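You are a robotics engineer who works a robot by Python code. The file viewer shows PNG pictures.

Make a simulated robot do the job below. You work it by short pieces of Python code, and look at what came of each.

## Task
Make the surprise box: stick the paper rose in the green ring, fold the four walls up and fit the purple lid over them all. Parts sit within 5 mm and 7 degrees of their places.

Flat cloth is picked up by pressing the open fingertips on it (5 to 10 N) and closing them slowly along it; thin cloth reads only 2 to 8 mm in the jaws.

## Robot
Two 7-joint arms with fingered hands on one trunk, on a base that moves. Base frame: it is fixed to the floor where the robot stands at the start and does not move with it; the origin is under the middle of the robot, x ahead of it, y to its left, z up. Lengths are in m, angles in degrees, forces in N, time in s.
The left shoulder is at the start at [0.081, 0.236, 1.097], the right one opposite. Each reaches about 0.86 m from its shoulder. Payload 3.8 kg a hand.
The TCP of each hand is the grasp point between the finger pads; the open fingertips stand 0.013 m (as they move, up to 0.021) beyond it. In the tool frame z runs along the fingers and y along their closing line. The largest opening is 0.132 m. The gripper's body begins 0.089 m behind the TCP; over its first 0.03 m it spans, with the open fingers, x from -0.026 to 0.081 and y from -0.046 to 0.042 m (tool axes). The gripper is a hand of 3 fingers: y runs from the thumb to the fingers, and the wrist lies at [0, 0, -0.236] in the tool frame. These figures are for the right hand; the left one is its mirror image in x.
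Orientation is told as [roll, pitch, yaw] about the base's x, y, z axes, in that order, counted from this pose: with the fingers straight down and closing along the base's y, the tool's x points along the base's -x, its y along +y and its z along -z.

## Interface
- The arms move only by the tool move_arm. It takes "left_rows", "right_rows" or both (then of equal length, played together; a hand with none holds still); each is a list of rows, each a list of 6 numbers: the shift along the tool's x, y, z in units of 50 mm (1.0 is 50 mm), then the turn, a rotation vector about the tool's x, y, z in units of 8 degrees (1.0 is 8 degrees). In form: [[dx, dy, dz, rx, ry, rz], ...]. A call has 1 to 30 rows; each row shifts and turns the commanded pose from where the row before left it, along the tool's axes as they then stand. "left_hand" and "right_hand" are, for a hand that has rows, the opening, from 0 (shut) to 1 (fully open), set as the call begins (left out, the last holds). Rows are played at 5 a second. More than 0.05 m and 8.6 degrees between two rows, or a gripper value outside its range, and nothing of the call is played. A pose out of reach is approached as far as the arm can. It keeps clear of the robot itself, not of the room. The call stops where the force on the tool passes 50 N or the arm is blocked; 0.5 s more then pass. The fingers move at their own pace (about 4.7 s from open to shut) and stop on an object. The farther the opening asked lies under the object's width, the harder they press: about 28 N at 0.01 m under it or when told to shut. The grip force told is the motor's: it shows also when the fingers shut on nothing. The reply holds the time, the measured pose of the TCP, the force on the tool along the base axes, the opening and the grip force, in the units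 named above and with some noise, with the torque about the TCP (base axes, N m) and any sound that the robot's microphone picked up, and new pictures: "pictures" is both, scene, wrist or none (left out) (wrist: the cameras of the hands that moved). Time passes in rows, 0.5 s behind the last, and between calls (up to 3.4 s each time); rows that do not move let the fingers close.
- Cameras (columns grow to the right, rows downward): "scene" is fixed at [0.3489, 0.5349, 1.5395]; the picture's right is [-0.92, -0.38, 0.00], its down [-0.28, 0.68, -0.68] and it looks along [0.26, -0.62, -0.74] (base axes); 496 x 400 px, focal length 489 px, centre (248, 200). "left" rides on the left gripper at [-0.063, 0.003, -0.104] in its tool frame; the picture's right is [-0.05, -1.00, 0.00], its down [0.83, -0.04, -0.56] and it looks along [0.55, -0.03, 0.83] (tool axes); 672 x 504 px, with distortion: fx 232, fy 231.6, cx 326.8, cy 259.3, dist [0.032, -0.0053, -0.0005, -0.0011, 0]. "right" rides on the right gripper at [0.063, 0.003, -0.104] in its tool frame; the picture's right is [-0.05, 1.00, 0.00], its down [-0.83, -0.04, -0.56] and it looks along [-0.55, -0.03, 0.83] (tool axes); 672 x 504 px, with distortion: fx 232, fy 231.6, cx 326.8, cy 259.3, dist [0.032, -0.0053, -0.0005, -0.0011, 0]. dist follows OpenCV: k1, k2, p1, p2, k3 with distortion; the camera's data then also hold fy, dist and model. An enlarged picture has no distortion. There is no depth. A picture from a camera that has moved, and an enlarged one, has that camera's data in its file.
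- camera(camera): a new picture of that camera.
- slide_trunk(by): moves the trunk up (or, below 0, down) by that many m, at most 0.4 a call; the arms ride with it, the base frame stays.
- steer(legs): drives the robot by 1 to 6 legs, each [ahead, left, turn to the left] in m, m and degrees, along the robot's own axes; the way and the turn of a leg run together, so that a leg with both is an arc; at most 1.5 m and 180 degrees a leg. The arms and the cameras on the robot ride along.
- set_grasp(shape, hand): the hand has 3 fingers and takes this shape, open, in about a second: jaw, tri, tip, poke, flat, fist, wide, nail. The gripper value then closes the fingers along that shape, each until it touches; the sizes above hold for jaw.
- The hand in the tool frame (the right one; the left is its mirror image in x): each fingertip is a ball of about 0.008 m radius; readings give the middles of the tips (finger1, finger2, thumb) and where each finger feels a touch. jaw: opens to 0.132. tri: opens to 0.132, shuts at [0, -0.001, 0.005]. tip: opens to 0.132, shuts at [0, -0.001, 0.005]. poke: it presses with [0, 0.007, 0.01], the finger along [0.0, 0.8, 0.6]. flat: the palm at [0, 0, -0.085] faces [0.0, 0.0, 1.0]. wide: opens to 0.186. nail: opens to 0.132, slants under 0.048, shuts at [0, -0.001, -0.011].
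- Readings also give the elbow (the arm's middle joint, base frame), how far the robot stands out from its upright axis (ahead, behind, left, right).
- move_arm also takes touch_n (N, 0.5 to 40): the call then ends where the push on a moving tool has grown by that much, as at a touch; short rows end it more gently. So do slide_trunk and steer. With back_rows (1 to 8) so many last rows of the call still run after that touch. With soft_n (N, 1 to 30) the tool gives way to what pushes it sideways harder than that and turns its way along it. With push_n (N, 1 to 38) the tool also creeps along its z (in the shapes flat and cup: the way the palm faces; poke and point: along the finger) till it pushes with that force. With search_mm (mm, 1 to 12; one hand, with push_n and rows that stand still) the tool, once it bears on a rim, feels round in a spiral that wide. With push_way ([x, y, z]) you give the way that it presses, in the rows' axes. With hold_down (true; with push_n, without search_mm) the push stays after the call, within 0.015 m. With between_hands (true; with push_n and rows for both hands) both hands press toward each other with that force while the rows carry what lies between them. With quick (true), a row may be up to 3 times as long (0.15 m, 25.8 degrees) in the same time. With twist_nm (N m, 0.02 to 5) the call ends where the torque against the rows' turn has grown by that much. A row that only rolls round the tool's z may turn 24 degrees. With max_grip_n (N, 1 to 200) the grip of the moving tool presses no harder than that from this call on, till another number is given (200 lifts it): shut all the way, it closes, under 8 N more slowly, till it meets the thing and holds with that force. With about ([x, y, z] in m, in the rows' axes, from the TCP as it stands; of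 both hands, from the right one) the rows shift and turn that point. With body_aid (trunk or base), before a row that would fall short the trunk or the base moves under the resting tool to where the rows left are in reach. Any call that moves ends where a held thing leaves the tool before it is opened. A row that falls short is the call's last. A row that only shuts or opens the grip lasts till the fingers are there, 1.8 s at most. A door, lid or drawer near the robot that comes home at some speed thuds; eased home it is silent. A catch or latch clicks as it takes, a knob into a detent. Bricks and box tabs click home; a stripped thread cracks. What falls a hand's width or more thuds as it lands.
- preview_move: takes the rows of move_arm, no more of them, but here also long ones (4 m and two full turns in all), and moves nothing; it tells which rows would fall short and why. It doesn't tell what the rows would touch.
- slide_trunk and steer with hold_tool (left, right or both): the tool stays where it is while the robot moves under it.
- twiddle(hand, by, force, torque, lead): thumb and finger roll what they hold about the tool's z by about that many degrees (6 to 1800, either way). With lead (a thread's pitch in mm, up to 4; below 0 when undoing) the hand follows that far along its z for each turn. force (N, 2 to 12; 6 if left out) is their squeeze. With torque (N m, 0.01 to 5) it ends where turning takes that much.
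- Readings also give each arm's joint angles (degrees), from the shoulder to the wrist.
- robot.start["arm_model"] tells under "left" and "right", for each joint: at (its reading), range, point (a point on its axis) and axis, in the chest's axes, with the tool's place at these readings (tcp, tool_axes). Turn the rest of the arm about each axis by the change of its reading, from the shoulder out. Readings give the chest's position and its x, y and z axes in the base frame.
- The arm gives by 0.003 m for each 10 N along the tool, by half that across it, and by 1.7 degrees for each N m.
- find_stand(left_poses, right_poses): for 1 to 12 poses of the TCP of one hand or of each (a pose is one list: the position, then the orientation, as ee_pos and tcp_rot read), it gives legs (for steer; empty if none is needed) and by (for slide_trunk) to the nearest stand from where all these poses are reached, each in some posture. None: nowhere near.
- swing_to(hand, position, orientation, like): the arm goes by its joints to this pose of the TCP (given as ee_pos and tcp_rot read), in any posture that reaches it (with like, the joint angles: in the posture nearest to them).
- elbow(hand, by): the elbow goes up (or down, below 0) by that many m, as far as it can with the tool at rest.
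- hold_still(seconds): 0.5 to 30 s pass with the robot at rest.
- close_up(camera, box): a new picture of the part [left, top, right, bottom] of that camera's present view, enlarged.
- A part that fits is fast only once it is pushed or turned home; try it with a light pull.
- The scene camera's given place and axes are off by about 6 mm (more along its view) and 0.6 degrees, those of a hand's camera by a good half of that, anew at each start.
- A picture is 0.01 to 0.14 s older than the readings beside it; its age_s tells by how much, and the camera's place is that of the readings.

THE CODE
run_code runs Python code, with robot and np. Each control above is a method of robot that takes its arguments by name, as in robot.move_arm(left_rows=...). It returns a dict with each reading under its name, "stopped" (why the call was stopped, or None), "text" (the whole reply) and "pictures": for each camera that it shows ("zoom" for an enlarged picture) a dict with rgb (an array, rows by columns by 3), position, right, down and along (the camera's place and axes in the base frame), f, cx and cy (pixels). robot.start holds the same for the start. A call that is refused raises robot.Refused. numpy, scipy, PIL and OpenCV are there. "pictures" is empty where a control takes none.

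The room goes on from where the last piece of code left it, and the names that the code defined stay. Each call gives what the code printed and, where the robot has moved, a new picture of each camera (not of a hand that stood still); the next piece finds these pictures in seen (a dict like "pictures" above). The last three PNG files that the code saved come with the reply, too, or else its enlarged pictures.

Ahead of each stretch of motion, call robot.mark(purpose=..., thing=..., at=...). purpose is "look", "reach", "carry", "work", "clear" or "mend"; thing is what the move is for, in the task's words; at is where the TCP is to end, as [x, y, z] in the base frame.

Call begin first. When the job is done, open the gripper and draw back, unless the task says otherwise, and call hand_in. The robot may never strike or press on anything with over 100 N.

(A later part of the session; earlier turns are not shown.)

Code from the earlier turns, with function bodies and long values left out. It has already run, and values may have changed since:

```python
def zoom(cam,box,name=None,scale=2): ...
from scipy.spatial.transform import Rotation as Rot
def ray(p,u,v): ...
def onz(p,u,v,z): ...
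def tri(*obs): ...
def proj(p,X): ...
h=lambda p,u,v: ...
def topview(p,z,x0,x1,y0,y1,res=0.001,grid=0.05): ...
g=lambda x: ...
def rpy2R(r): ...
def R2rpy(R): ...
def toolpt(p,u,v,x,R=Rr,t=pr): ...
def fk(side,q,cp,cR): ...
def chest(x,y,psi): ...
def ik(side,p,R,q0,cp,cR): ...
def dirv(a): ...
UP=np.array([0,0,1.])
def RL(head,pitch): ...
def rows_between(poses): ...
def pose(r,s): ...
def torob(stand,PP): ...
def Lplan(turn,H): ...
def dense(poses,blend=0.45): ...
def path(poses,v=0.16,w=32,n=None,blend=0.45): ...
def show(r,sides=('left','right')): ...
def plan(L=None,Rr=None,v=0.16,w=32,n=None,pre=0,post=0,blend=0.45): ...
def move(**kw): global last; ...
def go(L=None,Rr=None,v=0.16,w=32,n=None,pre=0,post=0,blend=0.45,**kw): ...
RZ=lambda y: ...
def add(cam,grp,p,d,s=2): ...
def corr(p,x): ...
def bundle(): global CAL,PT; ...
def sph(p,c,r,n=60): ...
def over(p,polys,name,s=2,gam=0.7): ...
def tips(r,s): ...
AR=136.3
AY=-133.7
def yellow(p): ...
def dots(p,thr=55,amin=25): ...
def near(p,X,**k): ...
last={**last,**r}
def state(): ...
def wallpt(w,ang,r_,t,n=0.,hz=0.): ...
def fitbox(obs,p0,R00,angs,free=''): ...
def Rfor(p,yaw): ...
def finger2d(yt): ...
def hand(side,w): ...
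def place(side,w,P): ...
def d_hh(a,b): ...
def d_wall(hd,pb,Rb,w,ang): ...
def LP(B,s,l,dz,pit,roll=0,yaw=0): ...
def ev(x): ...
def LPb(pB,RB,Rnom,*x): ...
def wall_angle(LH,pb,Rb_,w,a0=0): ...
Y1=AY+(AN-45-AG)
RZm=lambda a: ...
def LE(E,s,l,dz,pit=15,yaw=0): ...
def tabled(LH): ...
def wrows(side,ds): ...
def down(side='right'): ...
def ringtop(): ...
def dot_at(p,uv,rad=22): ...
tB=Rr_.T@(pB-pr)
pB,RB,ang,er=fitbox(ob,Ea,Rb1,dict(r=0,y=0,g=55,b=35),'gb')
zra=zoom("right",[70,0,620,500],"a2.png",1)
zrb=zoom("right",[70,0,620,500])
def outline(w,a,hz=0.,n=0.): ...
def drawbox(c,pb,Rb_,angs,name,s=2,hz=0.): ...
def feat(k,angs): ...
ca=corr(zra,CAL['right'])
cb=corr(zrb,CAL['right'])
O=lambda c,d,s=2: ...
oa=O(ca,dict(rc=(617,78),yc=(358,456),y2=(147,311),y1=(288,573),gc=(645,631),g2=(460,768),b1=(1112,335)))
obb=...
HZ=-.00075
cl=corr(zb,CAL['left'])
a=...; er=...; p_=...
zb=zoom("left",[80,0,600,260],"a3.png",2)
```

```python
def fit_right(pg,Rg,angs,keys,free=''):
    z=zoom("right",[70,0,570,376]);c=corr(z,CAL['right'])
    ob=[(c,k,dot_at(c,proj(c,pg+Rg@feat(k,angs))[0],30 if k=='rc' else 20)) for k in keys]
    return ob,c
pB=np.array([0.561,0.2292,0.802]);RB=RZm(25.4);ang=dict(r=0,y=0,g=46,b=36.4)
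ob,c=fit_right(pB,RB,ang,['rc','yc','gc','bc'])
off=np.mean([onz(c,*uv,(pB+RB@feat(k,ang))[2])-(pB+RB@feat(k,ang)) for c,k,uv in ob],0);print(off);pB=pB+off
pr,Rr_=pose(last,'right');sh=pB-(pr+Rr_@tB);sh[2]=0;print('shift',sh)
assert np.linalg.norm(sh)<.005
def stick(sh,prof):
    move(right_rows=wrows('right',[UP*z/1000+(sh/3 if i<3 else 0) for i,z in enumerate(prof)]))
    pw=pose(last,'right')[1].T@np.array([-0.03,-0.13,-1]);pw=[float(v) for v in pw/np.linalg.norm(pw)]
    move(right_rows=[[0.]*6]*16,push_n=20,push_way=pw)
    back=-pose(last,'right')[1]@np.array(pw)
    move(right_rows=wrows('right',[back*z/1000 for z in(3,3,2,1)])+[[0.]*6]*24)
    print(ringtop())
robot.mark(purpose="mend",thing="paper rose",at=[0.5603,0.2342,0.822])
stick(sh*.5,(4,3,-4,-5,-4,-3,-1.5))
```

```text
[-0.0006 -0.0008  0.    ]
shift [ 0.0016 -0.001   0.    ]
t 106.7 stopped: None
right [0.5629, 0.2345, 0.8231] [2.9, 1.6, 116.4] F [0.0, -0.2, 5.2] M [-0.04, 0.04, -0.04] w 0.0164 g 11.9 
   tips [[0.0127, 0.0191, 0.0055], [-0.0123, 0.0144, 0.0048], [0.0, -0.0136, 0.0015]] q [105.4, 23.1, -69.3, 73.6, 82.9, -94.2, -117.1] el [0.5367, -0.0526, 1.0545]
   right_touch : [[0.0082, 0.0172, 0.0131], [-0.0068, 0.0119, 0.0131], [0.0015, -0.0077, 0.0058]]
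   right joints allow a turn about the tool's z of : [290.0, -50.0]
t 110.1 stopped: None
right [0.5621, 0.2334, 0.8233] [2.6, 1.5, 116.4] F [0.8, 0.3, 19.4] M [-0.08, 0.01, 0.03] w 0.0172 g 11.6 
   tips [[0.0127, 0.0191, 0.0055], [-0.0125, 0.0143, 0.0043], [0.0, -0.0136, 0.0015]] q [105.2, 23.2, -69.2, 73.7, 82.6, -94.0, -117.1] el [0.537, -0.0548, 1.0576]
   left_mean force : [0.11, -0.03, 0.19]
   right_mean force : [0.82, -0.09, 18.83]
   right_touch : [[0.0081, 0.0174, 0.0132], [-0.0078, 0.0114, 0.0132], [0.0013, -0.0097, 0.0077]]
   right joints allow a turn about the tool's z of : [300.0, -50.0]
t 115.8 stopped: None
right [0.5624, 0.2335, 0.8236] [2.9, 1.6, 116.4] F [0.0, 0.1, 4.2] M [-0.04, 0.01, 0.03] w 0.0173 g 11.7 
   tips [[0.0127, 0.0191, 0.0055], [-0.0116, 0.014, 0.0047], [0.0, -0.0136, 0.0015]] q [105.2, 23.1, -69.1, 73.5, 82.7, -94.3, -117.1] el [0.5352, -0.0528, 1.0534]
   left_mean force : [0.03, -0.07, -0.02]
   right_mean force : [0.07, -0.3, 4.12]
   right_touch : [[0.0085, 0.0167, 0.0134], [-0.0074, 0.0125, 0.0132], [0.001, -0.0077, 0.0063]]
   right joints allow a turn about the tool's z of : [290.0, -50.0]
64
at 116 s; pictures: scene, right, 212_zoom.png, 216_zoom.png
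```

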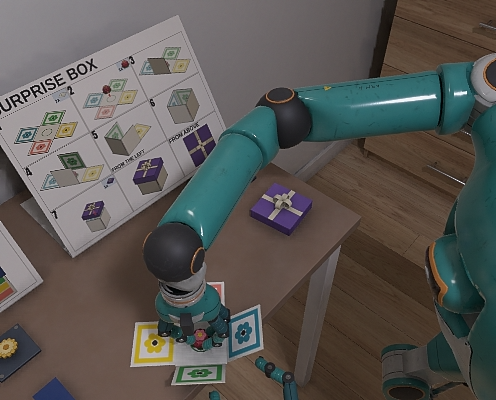

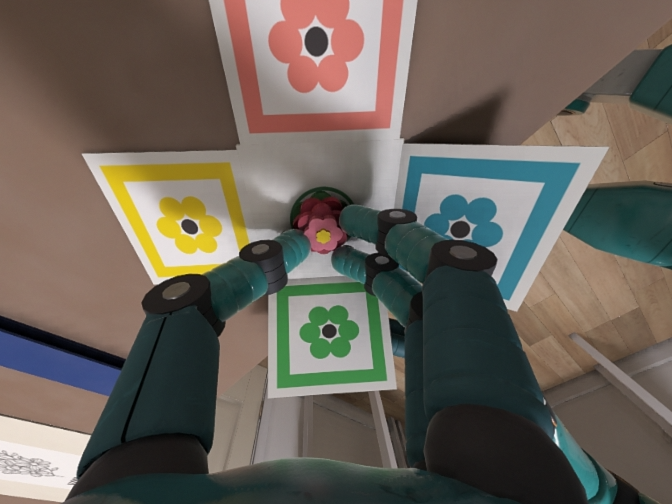

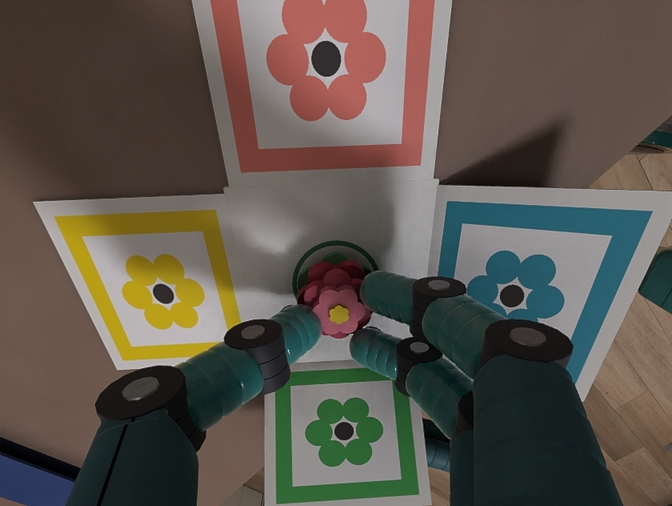

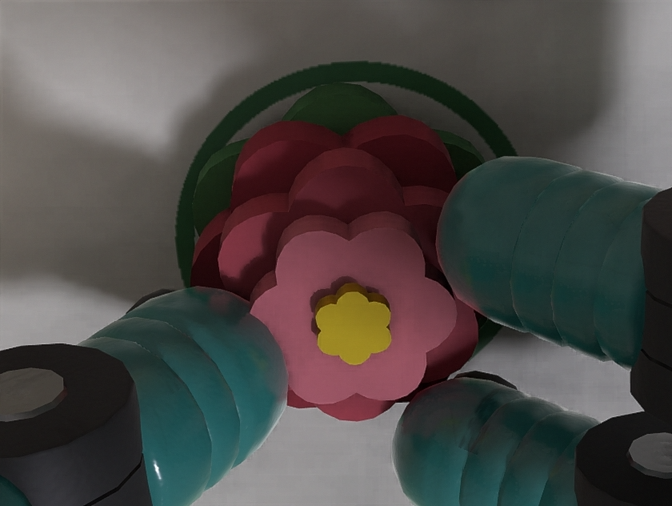

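```python
robot.mark(purpose="carry",thing="box card, by the paper rose",at=[0.558,0.224,0.830])
rt0=ringtop()
r=move(right_rows=wrows('right',[UP*z/1000 for z in [.5,.5,.4]+[.3]*23+[.5]*4]))
rt1=ringtop();print(rt0,rt1)
if abs(rt1-rt0)<8:
    pr,Rr_=pose(last,'right');tB=tB+np.array([0,0.0014,0])
    Eh=np.array([0.5590,0.2285,0.8115])
    r=go(Rr=[Rfor(Eh,Y1-90),Rfor(Eh,Y1-179)],n=28)
    print(ringtop())
zb=zoom("left",[80,0,600,260],"a3.png",2)
```

```text
t 122.0 stopped: None
right [0.5626, 0.2334, 0.8317] [2.9, 1.6, 116.4] F [-0.9, -0.7, 0.2] M [0.02, 0.0, 0.0] w 0.017 g 12.7 
   tips [[0.0127, 0.0191, 0.0055], [-0.012, 0.0131, 0.0048], [0.0, -0.0136, 0.0015]] q [105.9, 23.3, -68.6, 73.8, 83.2, -95.1, -117.0] el [0.5377, -0.0522, 1.0583]
   right_touch : [[0.007, 0.0164, 0.013], [-0.0073, 0.0114, 0.0126], [0.0005, -0.0062, 0.0043]]
   right joints allow a turn about the tool's z of : [290.0, -50.0]
64 64
t 127.9 stopped: None
right [0.5559, 0.2231, 0.8311] [3.0, 1.4, -62.1] F [0.8, -0.6, -0.8] M [-0.02, -0.02, -0.03] w 0.017 g 11.4 
   tips [[0.0127, 0.0191, 0.0055], [-0.0122, 0.0145, 0.0039], [0.0, -0.0136, 0.0015]] q [96.6, 25.6, -57.9, 86.3, 70.8, -99.1, 65.3] el [0.5408, -0.0831, 1.0163]
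   right_touch : [[0.0073, 0.0174, 0.0128], [-0.0071, 0.0122, 0.0135], [0.0024, -0.0075, 0.006]]
   right joints allow a turn about the tool's z of : [110.0, -240.0]
62
at 128 s; pictures: scene, right, a3.png
```

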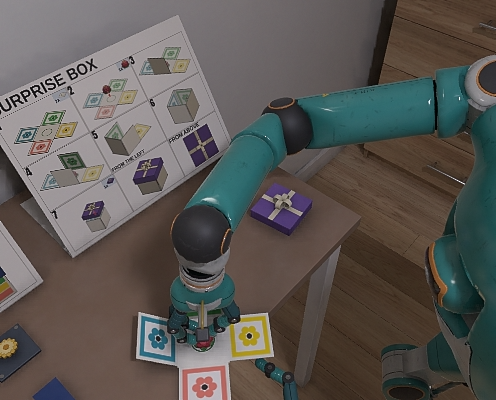

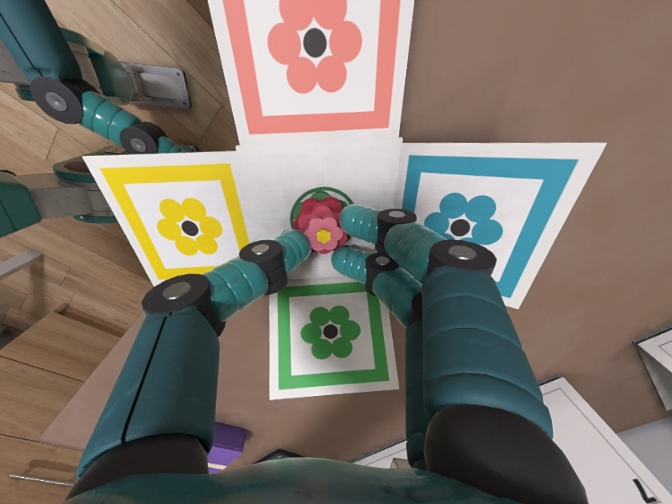

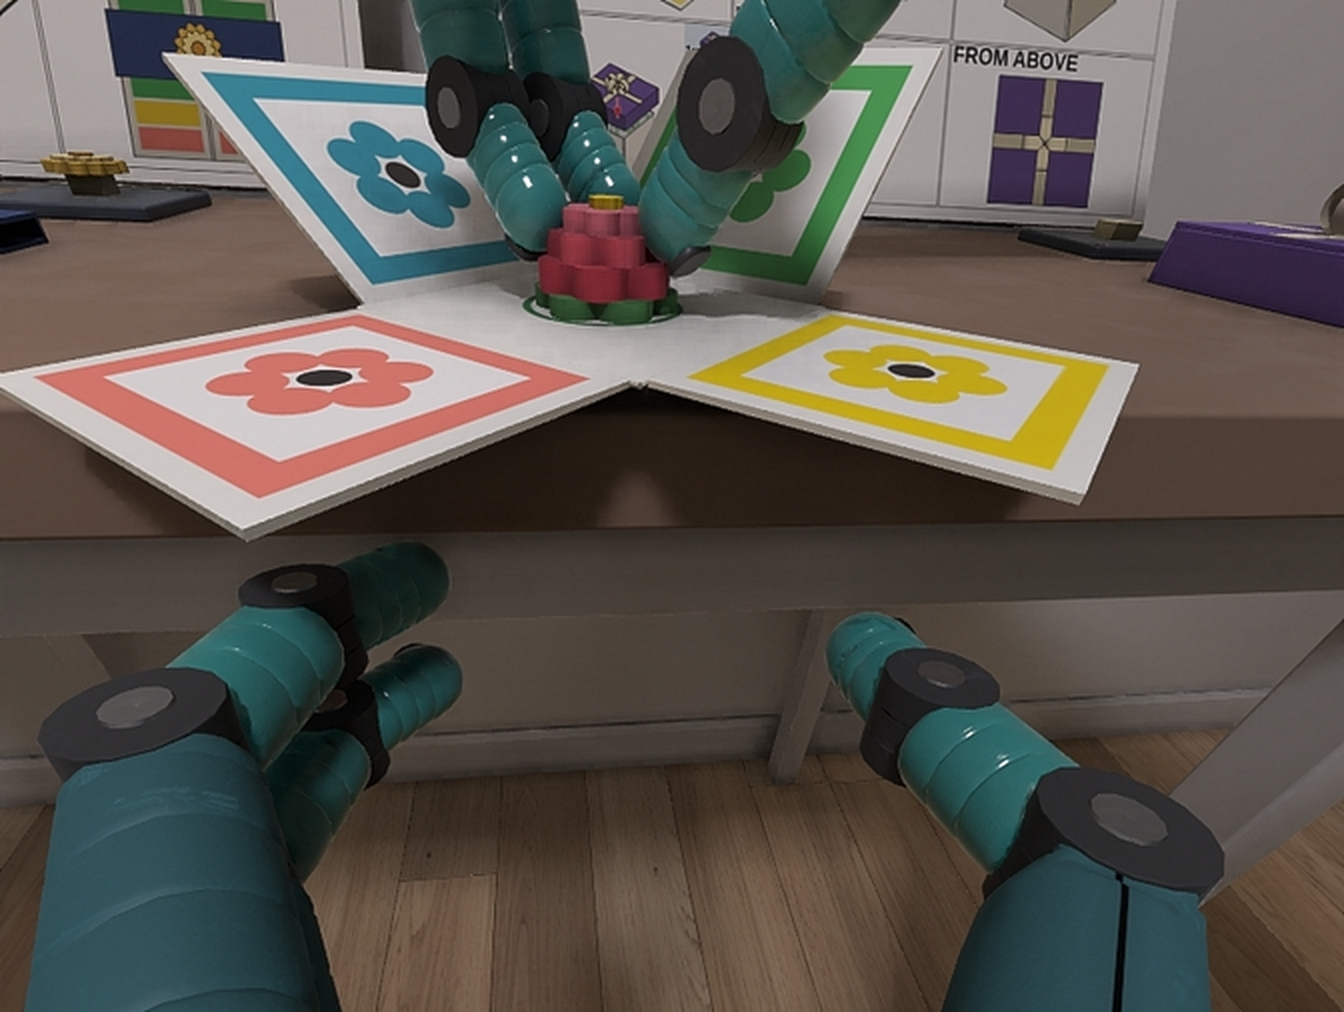

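```python
robot.mark(purpose="carry",thing="box card, by the paper rose",at=[0.5559,0.2231,0.823])
r=move(right_rows=wrows('right',[-UP*z/1000 for z in [1.5,2,1.5,1]+[.5]*9])+[[0.]*6]*3)
pr,Rr_=pose(last,'right');Ea=pr+Rr_@tB;Ea[2]=.802;Rb2=RZm(Y1-179)
ob,c=fit_right(Ea,Rb2,ang,['rc','yc','gc','bc'])
off=np.mean([onz(c,*uv,(Ea+Rb2@feat(k,ang))[2])-(Ea+Rb2@feat(k,ang)) for c,k,uv in ob],0);print(off);Ea=Ea+off
RH=place('right',.017,pose(last,'right'))
for x in [(.031,-.006),(.028,-.007),(.027,-.009),(.025,-.010),(.023,-.011)]:
    LH=place('left',.0765,LE(Ea,*x,.036,8,-3));aa={w:[a for a in np.arange(125,0,-1.) if d_wall(LH,Ea,Rb2,w,a)[0]<0][0] for w in 'ry'}
    print(x,aa,[d_wall(RH,Ea,Rb2,w,aa[w]) for w in 'ry'],d_hh(LH,RH))
```

```text
t 131.1 stopped: None
right [0.5554, 0.2242, 0.824] [3.2, 1.4, -61.9] F [-0.2, -2.1, 7.5] M [0.07, -0.02, -0.01] w 0.0175 g 12.0 
   tips [[0.0127, 0.0191, 0.0055], [-0.0122, 0.0145, 0.0039], [0.0, -0.0136, 0.0015]] q [96.3, 25.6, -59.3, 86.0, 70.7, -97.5, 65.3] el [0.5385, -0.0845, 1.0159]
   left_mean force : [0.09, -0.04, 0.0]
   right_mean force : [0.53, -2.22, 6.61]
   right_touch : [[0.0083, 0.0171, 0.0128], [-0.0069, 0.0124, 0.0134], [0.0024, -0.0089, 0.0071]]
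   right joints allow a turn about the tool's z of : [110.0, -240.0]
[-0.0005 -0.0018  0.    ]
(0.031, -0.006) {'r': np.float64(96.0), 'y': np.float64(76.0)} [(np.float64(12.3), 'f0'), (np.float64(-8.4), 'th0')] (5, 'th2', 'th1')
(0.028, -0.007) {'r': np.float64(104.0), 'y': np.float64(78.0)} [(np.float64(2.7), 'f0'), (np.float64(-10.5), 'th0')] (6, 'th2', 'th1')
(0.027, -0.009) {'r': np.float64(109.0), 'y': np.float64(77.0)} [(np.float64(-3.2), 'f0'), (np.float64(-9.5), 'th0')] (8, 'th2', 'th1')
(0.025, -0.01) {'r': np.float64(114.0), 'y': np.float64(78.0)} [(np.float64(-8.0), 'f1'), (np.float64(-10.5), 'th0')] (9, 'th2', 'th1')
(0.023, -0.011) {'r': np.float64(119.0), 'y': np.float64(79.0)} [(np.float64(-10.1), 'f1'), (np.float64(-11.0), 'th0')] (10, 'f2', 'f1')
at 131 s; pictures: scene, right, 227_zoom.png
```

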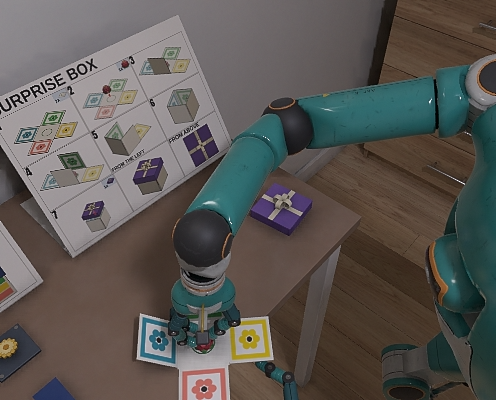

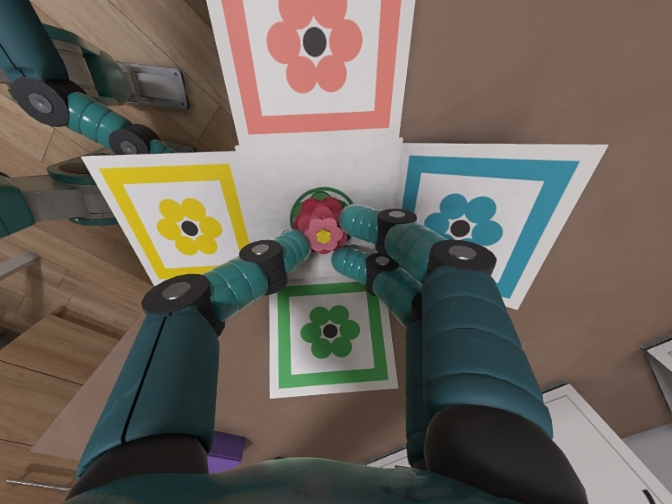

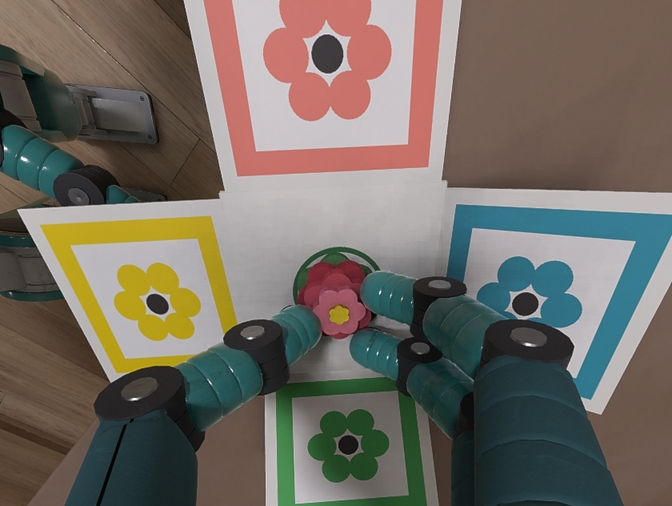

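```python
best=None
for s_ in np.arange(.028,.038,.001):
  for l in np.arange(-.018,-.008,.001):
    LH=place('left',.0765,LE(Ea,s_,l,.036,8,-3));aa={w:[a for a in np.arange(125,40,-1.) if d_wall(LH,Ea,Rb2,w,a)[0]<0][0] for w in 'ry'}
    c_=abs(aa['r']-103)+abs(aa['y']-66)
    if best is None or c_<best[0]: best=(c_,s_,l,aa,[d_wall(RH,Ea,Rb2,w,aa[w]) for w in 'ry'])
print(best);_,s_,l=best[:3]
PE=LE(Ea,s_,l,.036,8,-3);PU=LE(Ea,.078,-.002,.014,8,-8)
print([tabled(place('left',.0765,P)) for P in path([pose(last,'left'),PU,PE],v=.05)])
robot.mark(purpose="work",thing="red and yellow walls",at=list(map(float,PE[0])))
r=go(L=[PU,PE],v=.025,touch_n=4)
r=robot.hold_still(seconds=2);print(r['left_mean force'],r['right_mean force'])
r=robot.hold_still(seconds=3);print(r['left_mean force'],r['right_mean force']);last={**last,**r}
za=zoom("left",[80,60,600,360],"a1.png",2);zra=zoom("right",[20,0,640,480],"a2.png",2)
```

```text
(np.float64(0.0), np.float64(0.034), np.float64(-0.012999999999999994), {'r': np.float64(103.0), 'y': np.float64(66.0)}, [(np.float64(3.9), 'f0'), (np.float64(2.3), 'th0')])
[np.float64(0.012), np.float64(0.012), np.float64(0.012), np.float64(0.012), np.float64(0.012), np.float64(0.013), np.float64(0.009), np.float64(0.006), np.float64(0.005), np.float64(0.009), np.float64(0.013), np.float64(0.016), np.float64(0.017)]
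t 136.1 stopped: None
left [0.5192, 0.227, 0.8396] [-0.2, -82.0, -21.8] F [-0.8, 0.5, -1.1] M [0.02, 0.02, 0.02] w 0.0763 g 0.0 
   tips [[-0.0126, 0.0451, 0.0059], [0.0121, 0.0457, 0.0052], [0.0006, -0.0471, 0.0043]] q [15.7, 23.5, -16.9, 130.1, -149.9, 31.3, -99.8] el [0.0284, 0.3866, 0.7819]
   left_touch : [None, [0.0121, 0.042, 0.0111], [-0.0039, -0.041, 0.0093]]
   right_touch : [[0.0086, 0.0164, 0.0128], [-0.0078, 0.0119, 0.013], [0.0028, -0.0093, 0.0071]]
   left joints allow a turn about the tool's z of : [90.0, -90.0]
[-0.7, 0.6, -0.34] [0.41, -1.29, 6.18]
[-0.66, 0.93, -0.25] [0.27, -0.93, 6.38]
at 141 s; pictures: scene, left, a1.png, a2.png
```

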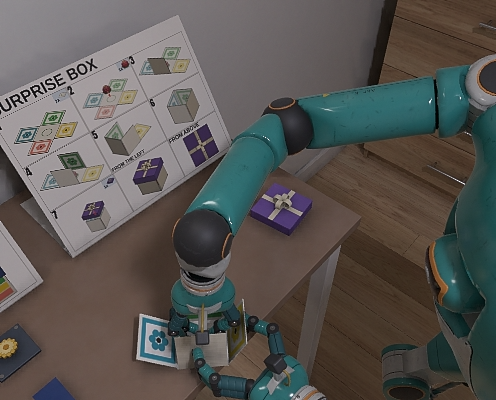

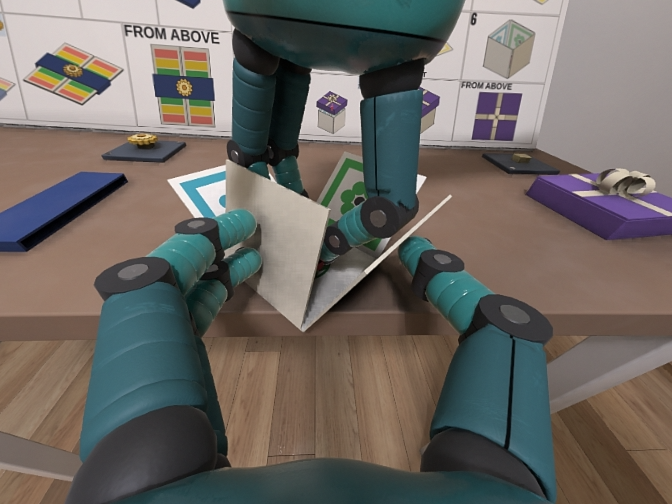

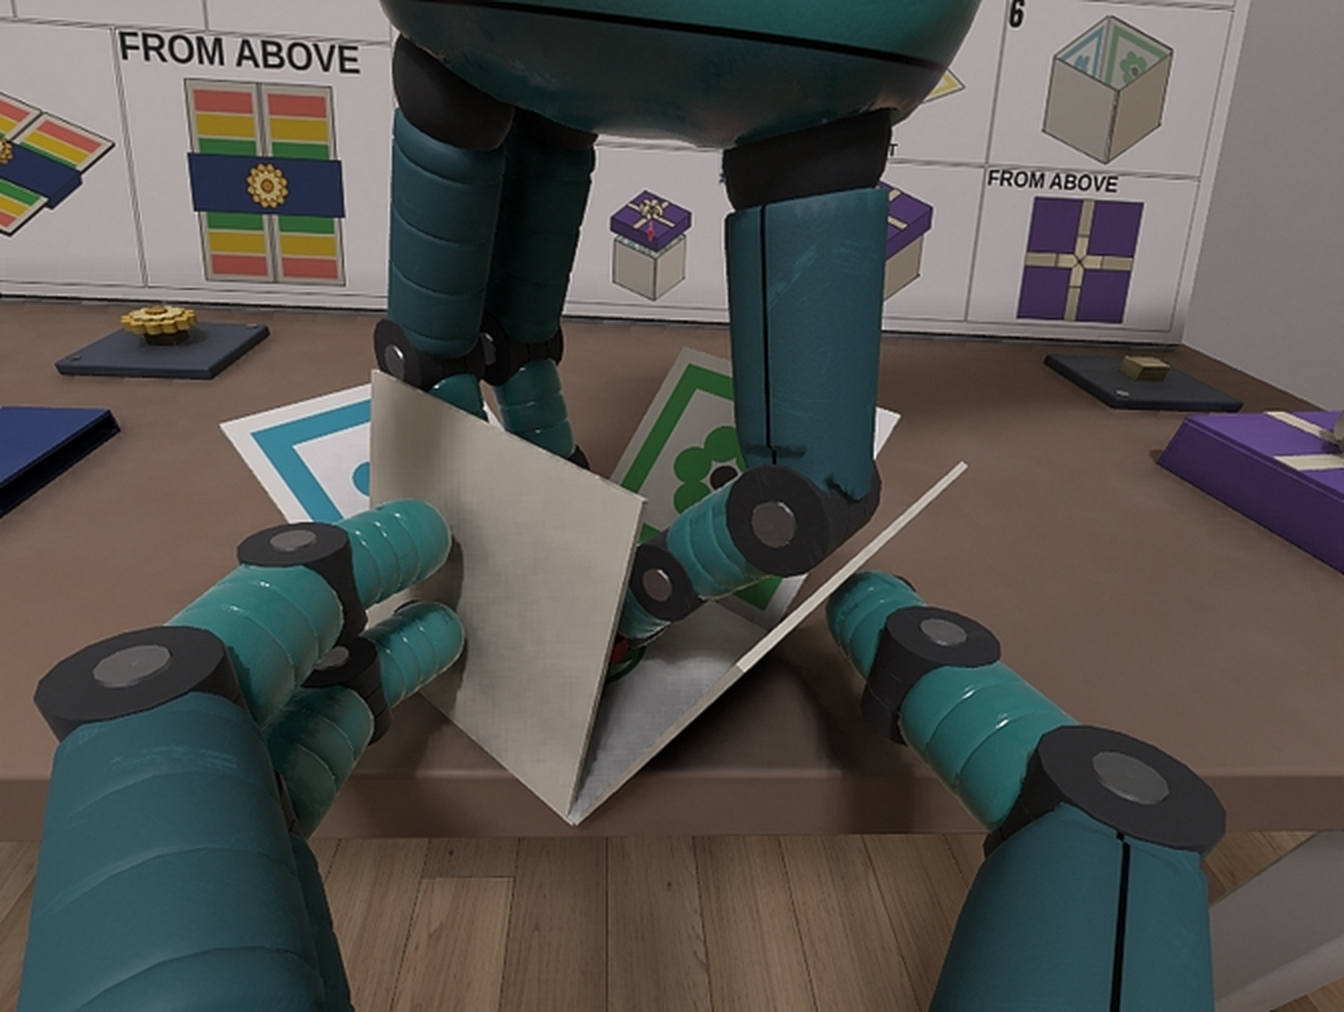

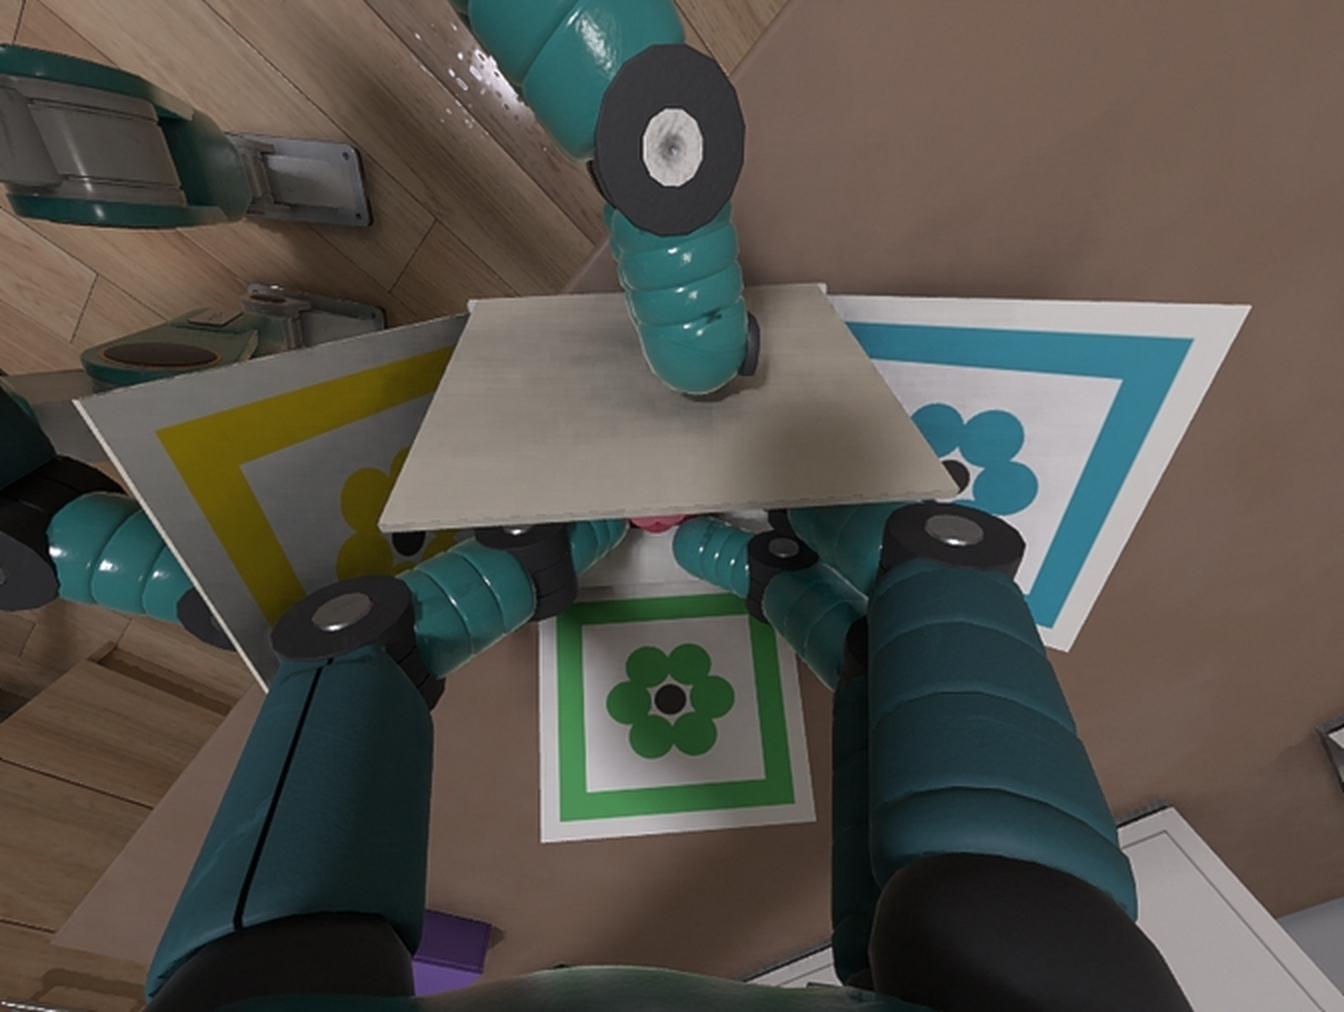

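```python
ca=corr(zra,CAL['right'])
oa=O(ca,dict(gc=(670,699),g2=(542,842),g1=(816,821),b1=(1251,306),b2=(1069,651),y2=(81,401),yc=(408,539),r1=(384,531),r2=(956,498),r5=(477,302),r6=(818,286)))
p_,R_,a,er=fitbox(oa,Ea,Rb2,dict(r=103,y=66,g=46,b=36),'rygb');print(p_,Rot.from_matrix(R_).as_euler('xyz',degrees=True),a,er)
PW=LE(Ea,.125,.0,.04,12,-10)
robot.mark(purpose="clear",thing="red and yellow walls",at=list(map(float,PW[0])))
r=go(L=[PW],v=.05,left_hand=1.0)
zb=zoom("left",[110,80,560,340],"a1.png",2);zrb=zoom("right",[20,0,640,480],"a2.png",2)
```

```text
[0.5577 0.2284 0.8037] [   0.3117   -0.0131 -152.7571] {'r': np.float64(105.82182378980379), 'y': np.float64(66.08645431673843), 'g': np.float64(44.04003340851509), 'b': np.float64(35.59068069168173)} 2.4493479516914918
t 143.9 stopped: None
left [0.441, 0.2695, 0.8408] [0.5, -77.7, -29.7] F [-0.1, -0.2, 0.1] M [0.0, -0.01, -0.03] w 0.1321 g 0.0 
   tips [[-0.0126, 0.0741, 0.0058], [0.0124, 0.0746, 0.005], [-0.0002, -0.0752, 0.0041]] q [5.6, 47.9, -12.2, 138.0, -130.9, 22.0, -101.2] el [-0.0336, 0.4929, 0.8642]
   right_touch : [[0.0076, 0.0172, 0.0126], [-0.0068, 0.0126, 0.0132], [0.002, -0.0092, 0.0073]]
   left joints allow a turn about the tool's z of : [110.0, -230.0]
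at 144 s; pictures: scene, left, a1.png, a2.png
```

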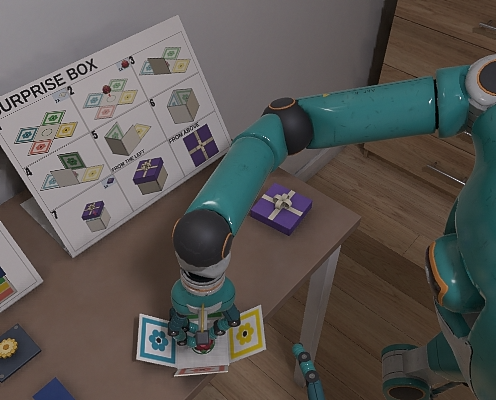

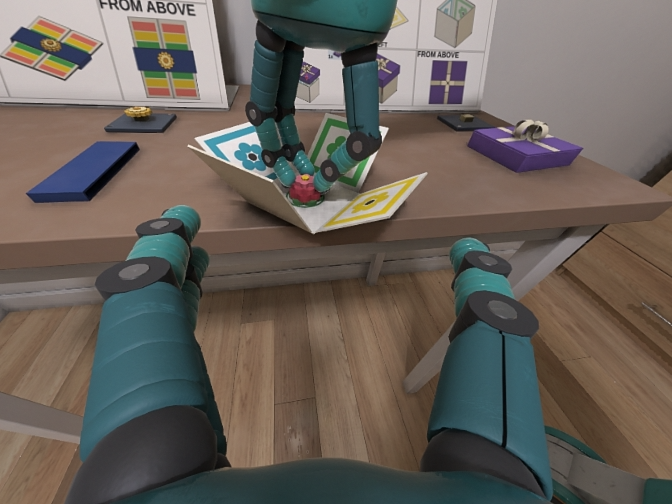

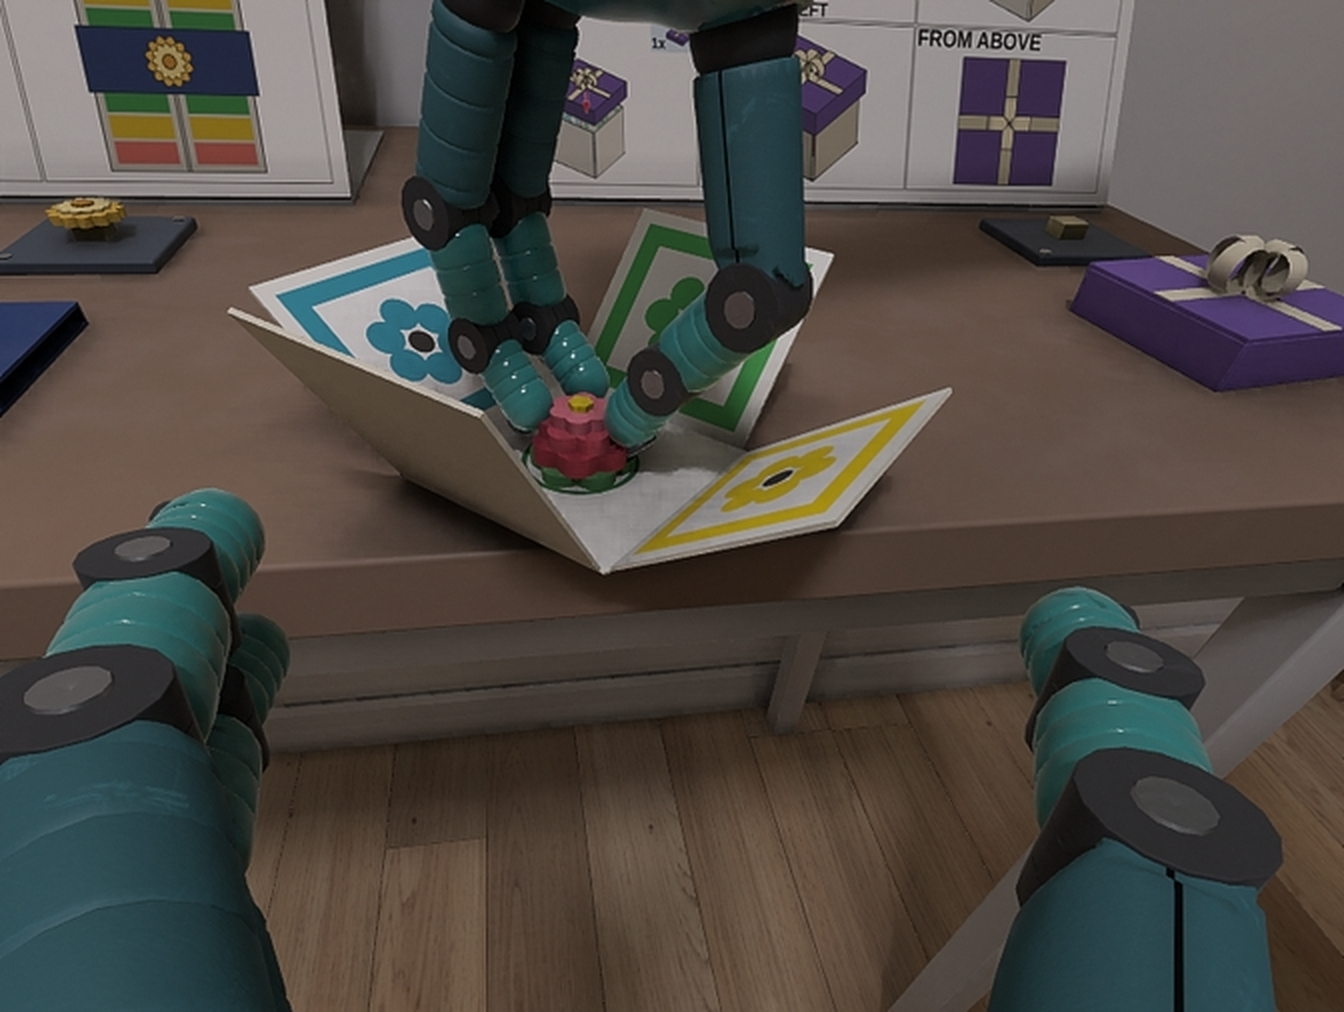

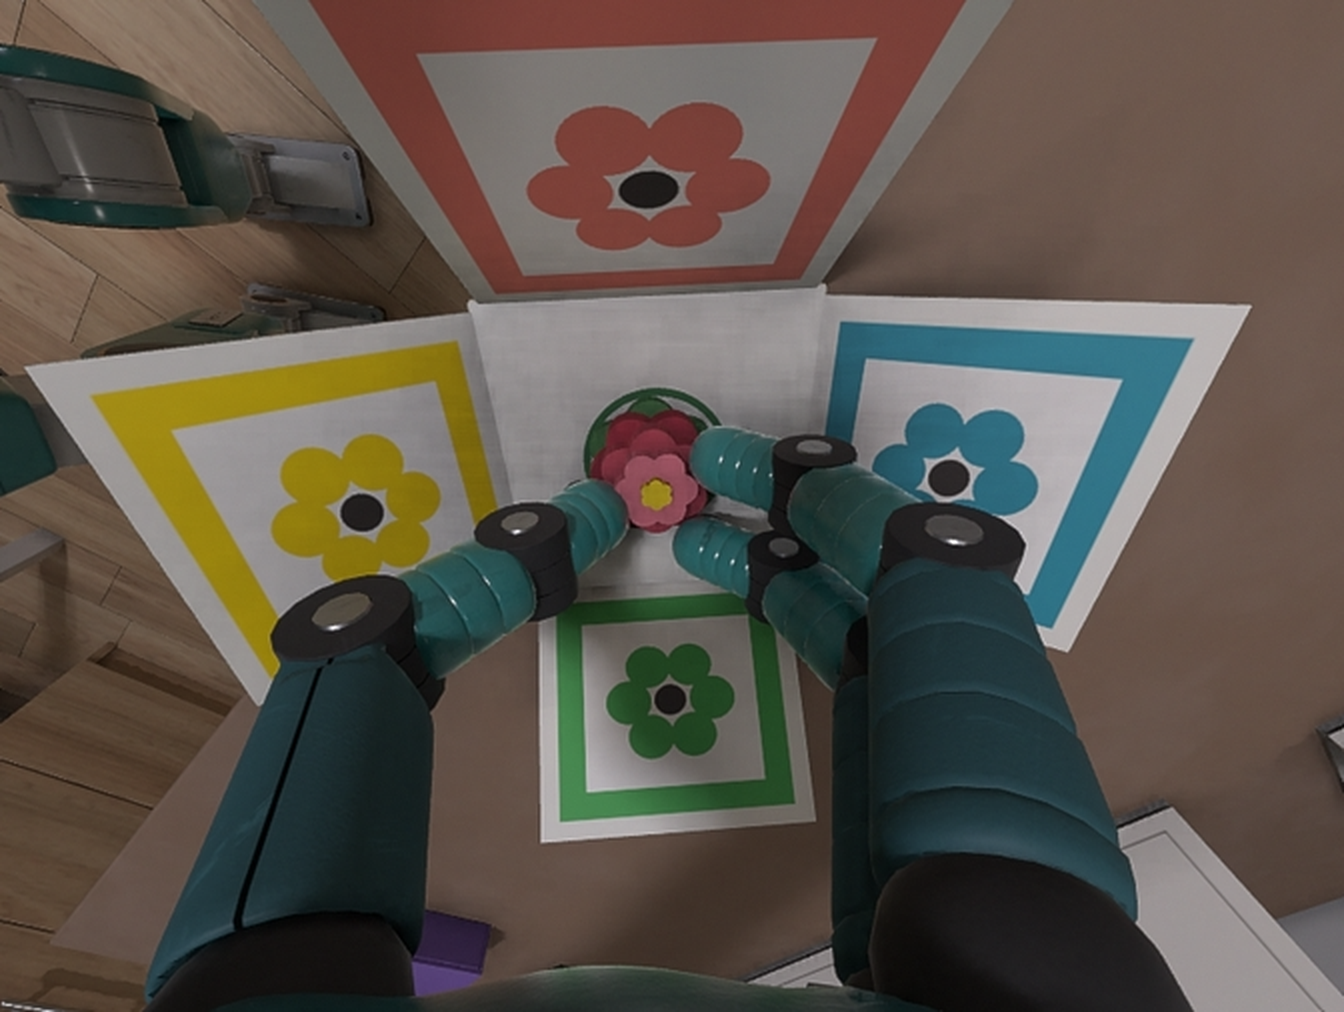

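```python
cb=corr(zrb,CAL['right']);cl=corr(zb,CAL['left'])
obb=O(cb,dict(gc=(670,699),g2=(542,842),g1=(816,821),b1=(1251,306),b2=(1069,651),y2=(26,367),yc=(362,513),rc=(648,189),bc=(949,477)))
p_,R_,a,er=fitbox(obb,Ea,Rb2,dict(r=55,y=33,g=46,b=36),'rygb');print(p_,Rot.from_matrix(R_).as_euler('xyz',degrees=True),a,er)
ol=O(cl,dict(b1=(250,288),g1=(643,209),g2=(834,253),y1=(948,388),y2=(833,522),yc=(778,477),bc=(422,341),r2=(233,308),r1=(484,411)))
p_,R_,a,er=fitbox(ol,Ea,Rb2,dict(r=55,y=33,g=46,b=36),'rygb');print(p_,Rot.from_matrix(R_).as_euler('xyz',degrees=True),a,er)
p_,R_,a,er=fitbox(ol+obb,Ea,Rb2,dict(r=55,y=33,g=46,b=36),'rygb');print(p_,Rot.from_matrix(R_).as_euler('xyz',degrees=True),a,er)
```

```text
[0.5574 0.2287 0.8035] [   0.0578   -0.0145 -152.6834] {'r': np.float64(58.700282672953946), 'y': np.float64(34.365906621658226), 'g': np.float64(45.02819011035393), 'b': np.float64(35.99921836479565)} 0.9786210984140615
[0.5571 0.2313 0.803 ] [   0.5521    0.0451 -152.6682] {'r': np.float64(59.5389485902617), 'y': np.float64(34.705400918779645), 'g': np.float64(44.468981182381874), 'b': np.float64(36.46404199254389)} 1.0268670032962575
[0.5576 0.2291 0.8033] [   0.1215   -0.0623 -152.8122] {'r': np.float64(57.92008664261471), 'y': np.float64(34.41686286703653), 'g': np.float64(45.380153858320845), 'b': np.float64(35.818177590246115)} 5.370783111588131
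at 144 s; pictures: none, as the robot has not moved
```

```python
ang=dict(r=58.8,y=34.5,g=45,b=36);Ea=np.array([0.5574,0.2287,0.802]);Rb2=RZm(-152.7)
robot.mark(purpose="work",thing="paper rose",at=[0.5554,0.2242,0.831])
rt0=ringtop()
r=move(right_rows=wrows('right',[UP*z/1000 for z in [.8,.8,.6]+[.3]*23+[.5]*4]))
rt1=ringtop();print(rt0,rt1)
zb=zoom("left",[240,130,380,240],"a1.png",1)
```

```text
t 150.0 stopped: None
right [0.5566, 0.222, 0.83] [3.0, 1.3, -61.9] F [-0.1, 0.0, -0.3] M [0.01, -0.04, 0.01] w 0.0175 g 11.6 
   tips [[0.0127, 0.0191, 0.0055], [-0.0122, 0.0145, 0.0039], [0.0, -0.0136, 0.0015]] q [96.8, 25.8, -58.7, 86.2, 71.4, -98.3, 65.3] el [0.539, -0.0838, 1.0186]
   right_touch : [[0.0074, 0.0181, 0.0132], [-0.0073, 0.0115, 0.0128], [0.0026, -0.008, 0.0061]]
   right joints allow a turn about the tool's z of : [110.0, -240.0]
63 63
at 150 s; pictures: scene, right, a1.png
```

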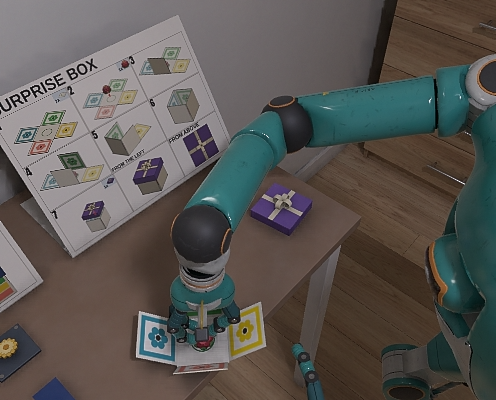

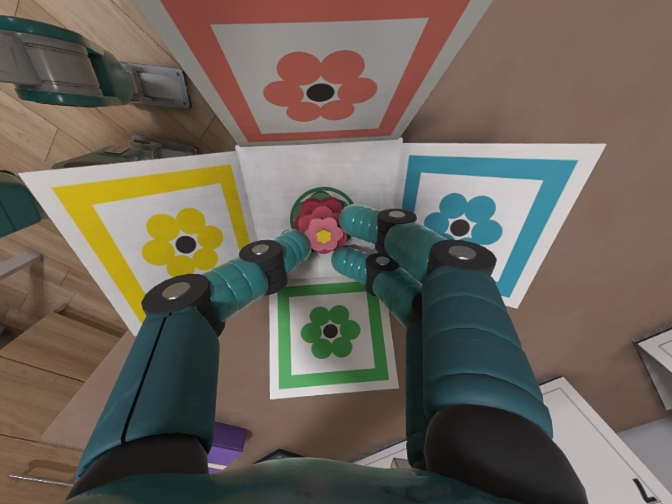

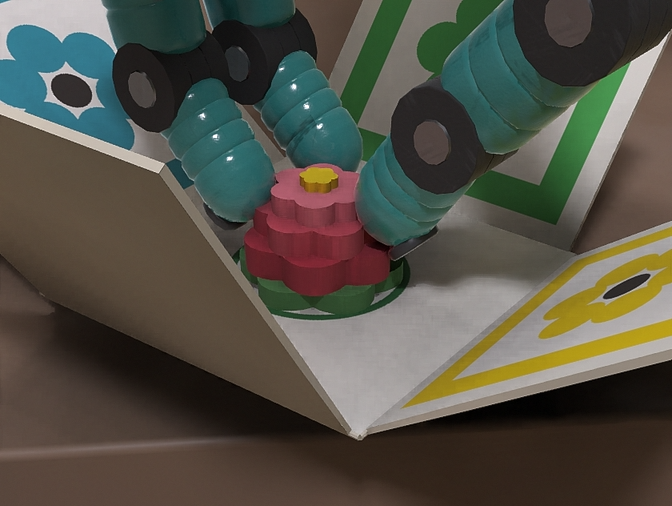

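```python
F=np.array([0.612,0.190,0.802]);YF=AY+4
P1=Rfor(F,YF);P1[0][2]=0.831;P2=Rfor(F,YF);P2[0][2]=0.8265
robot.mark(purpose="carry",thing="box card, by the paper rose",at=list(map(float,P2[0])))
r=go(Rr=[P1,P2],v=.035,w=15)
print(ringtop())
zb=zoom("left",[220,110,420,240],"a1.png",2)
```

```text
t 153.0 stopped: None
right [0.6107, 0.1859, 0.8263] [3.0, 1.5, -38.7] F [0.3, 0.8, -0.4] M [0.02, 0.04, 0.05] w 0.0175 g 12.0 
   tips [[0.0127, 0.0191, 0.0055], [-0.0122, 0.0145, 0.0039], [0.0, -0.0136, 0.0015]] q [96.0, 32.6, -58.4, 82.6, 74.3, -95.3, 32.8] el [0.5511, -0.1181, 1.0238]
   right_touch : [[0.0072, 0.0171, 0.0133], [-0.007, 0.0119, 0.0123], [0.0019, -0.0077, 0.0067]]
   right joints allow a turn about the tool's z of : [150.0, -200.0]
63
at 153 s; pictures: scene, right, a1.png
```

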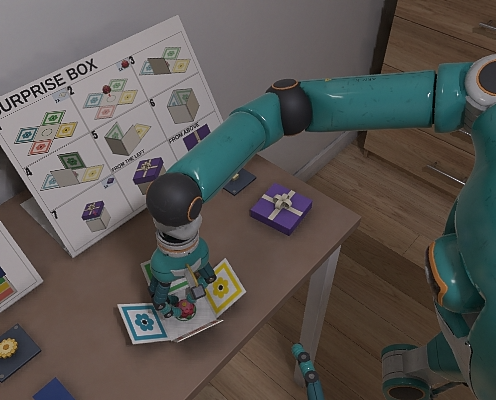

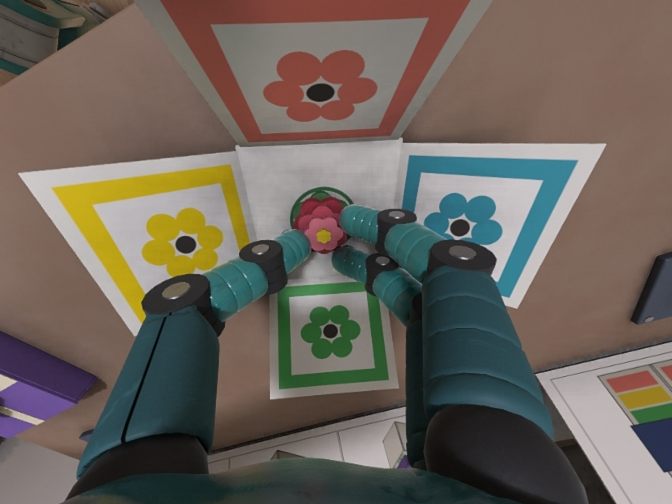

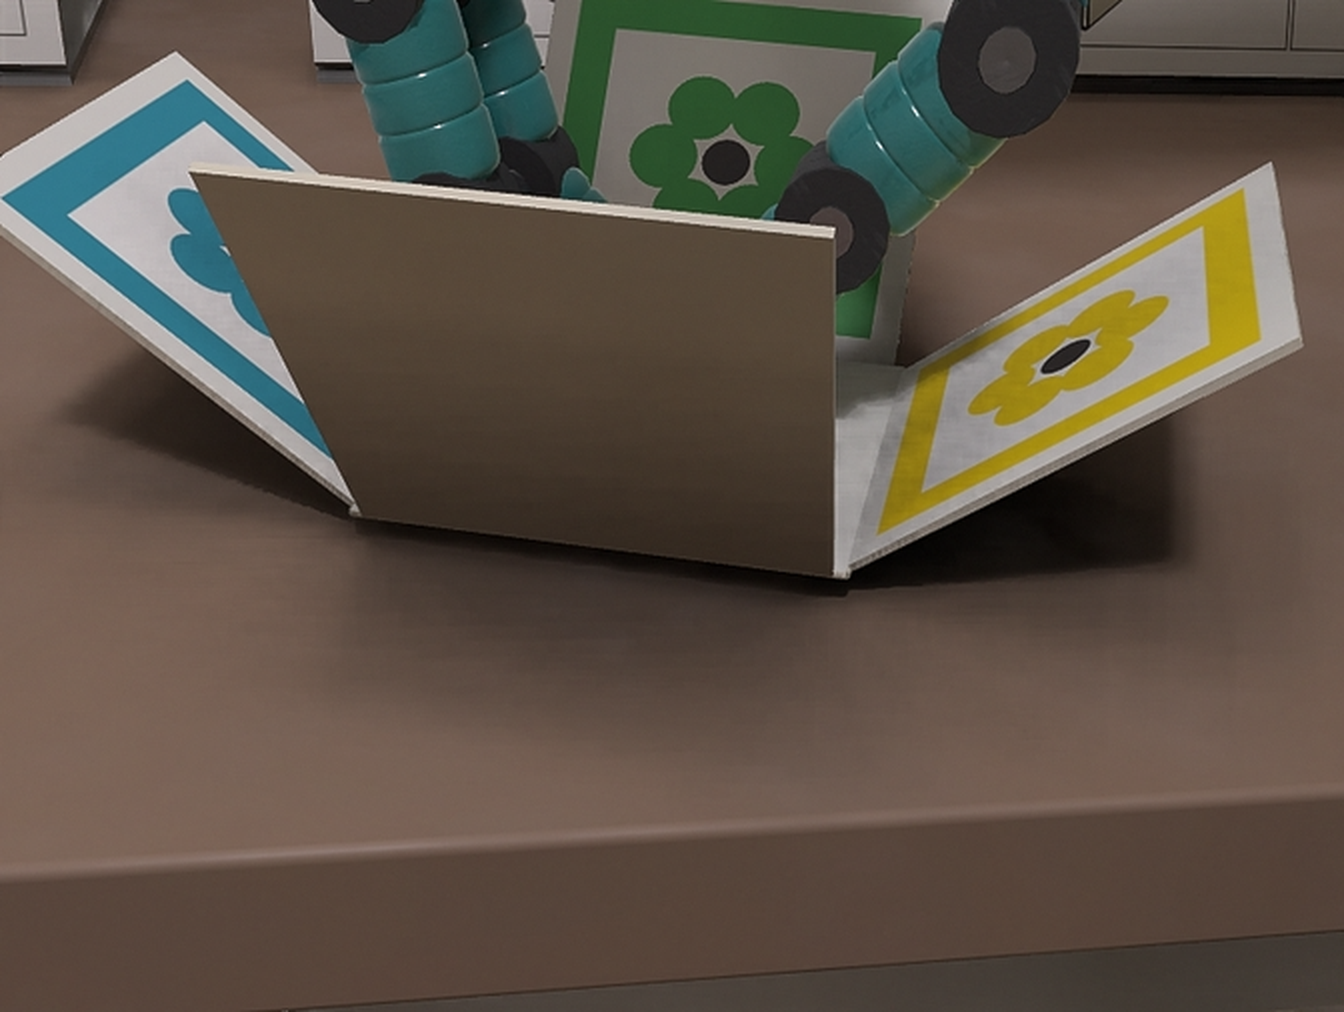

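```python
ARF=AR+4;e=dirv(ARF);lat=dirv(ARF-90)
PA=(F-e*.0066+UP*.092,RZ(ARF-90))
robot.mark(purpose="reach",thing="red and green walls",at=list(map(float,F-e*.0066+UP*.04)))
pr,Rr_=pose(last,'right')
r=go(Rr=[(pr+UP*.05,Rr_),PA],v=.07,w=34,pre=3,right_hand=1.0)
r=robot.set_grasp(shape="wide",hand="right");last={**last,**r};show(r,['right'])
zb=zoom("left",[160,0,480,240],"a1.png",2);zrb=zoom("right",[120,30,560,360],"a2.png",2)
```

```text
t 158.8 stopped: None
right [0.6174, 0.1845, 0.8938] [0.4, -0.2, 50.5] F [-0.7, 0.0, -0.2] M [0.01, -0.03, 0.01] w 0.1312 g 0.0 
   tips [[0.0116, 0.0736, 0.0046], [-0.0121, 0.0746, 0.0045], [0.0002, -0.0747, 0.0041]] q [105.3, 33.1, -59.5, 78.0, 82.3, -100.8, -57.4] el [0.5551, -0.1045, 1.0768]
   right joints allow a turn about the tool's z of : [230.0, -110.0]
t 159.7 stopped: None
right [0.6172, 0.1848, 0.8939] [0.4, -0.2, 50.5] F [-0.6, 0.1, 0.2] M [0.02, -0.01, 0.0] w 0.1857 g 0.1 
   tips [[0.0127, 0.1022, -0.0119], [-0.0112, 0.102, -0.0114], [-0.0004, -0.1004, -0.0148]] q [105.3, 33.1, -59.5, 78.0, 82.3, -100.8, -57.3] el [0.5551, -0.1045, 1.0768]
at 160 s; pictures: scene, right, a1.png, a2.png
```

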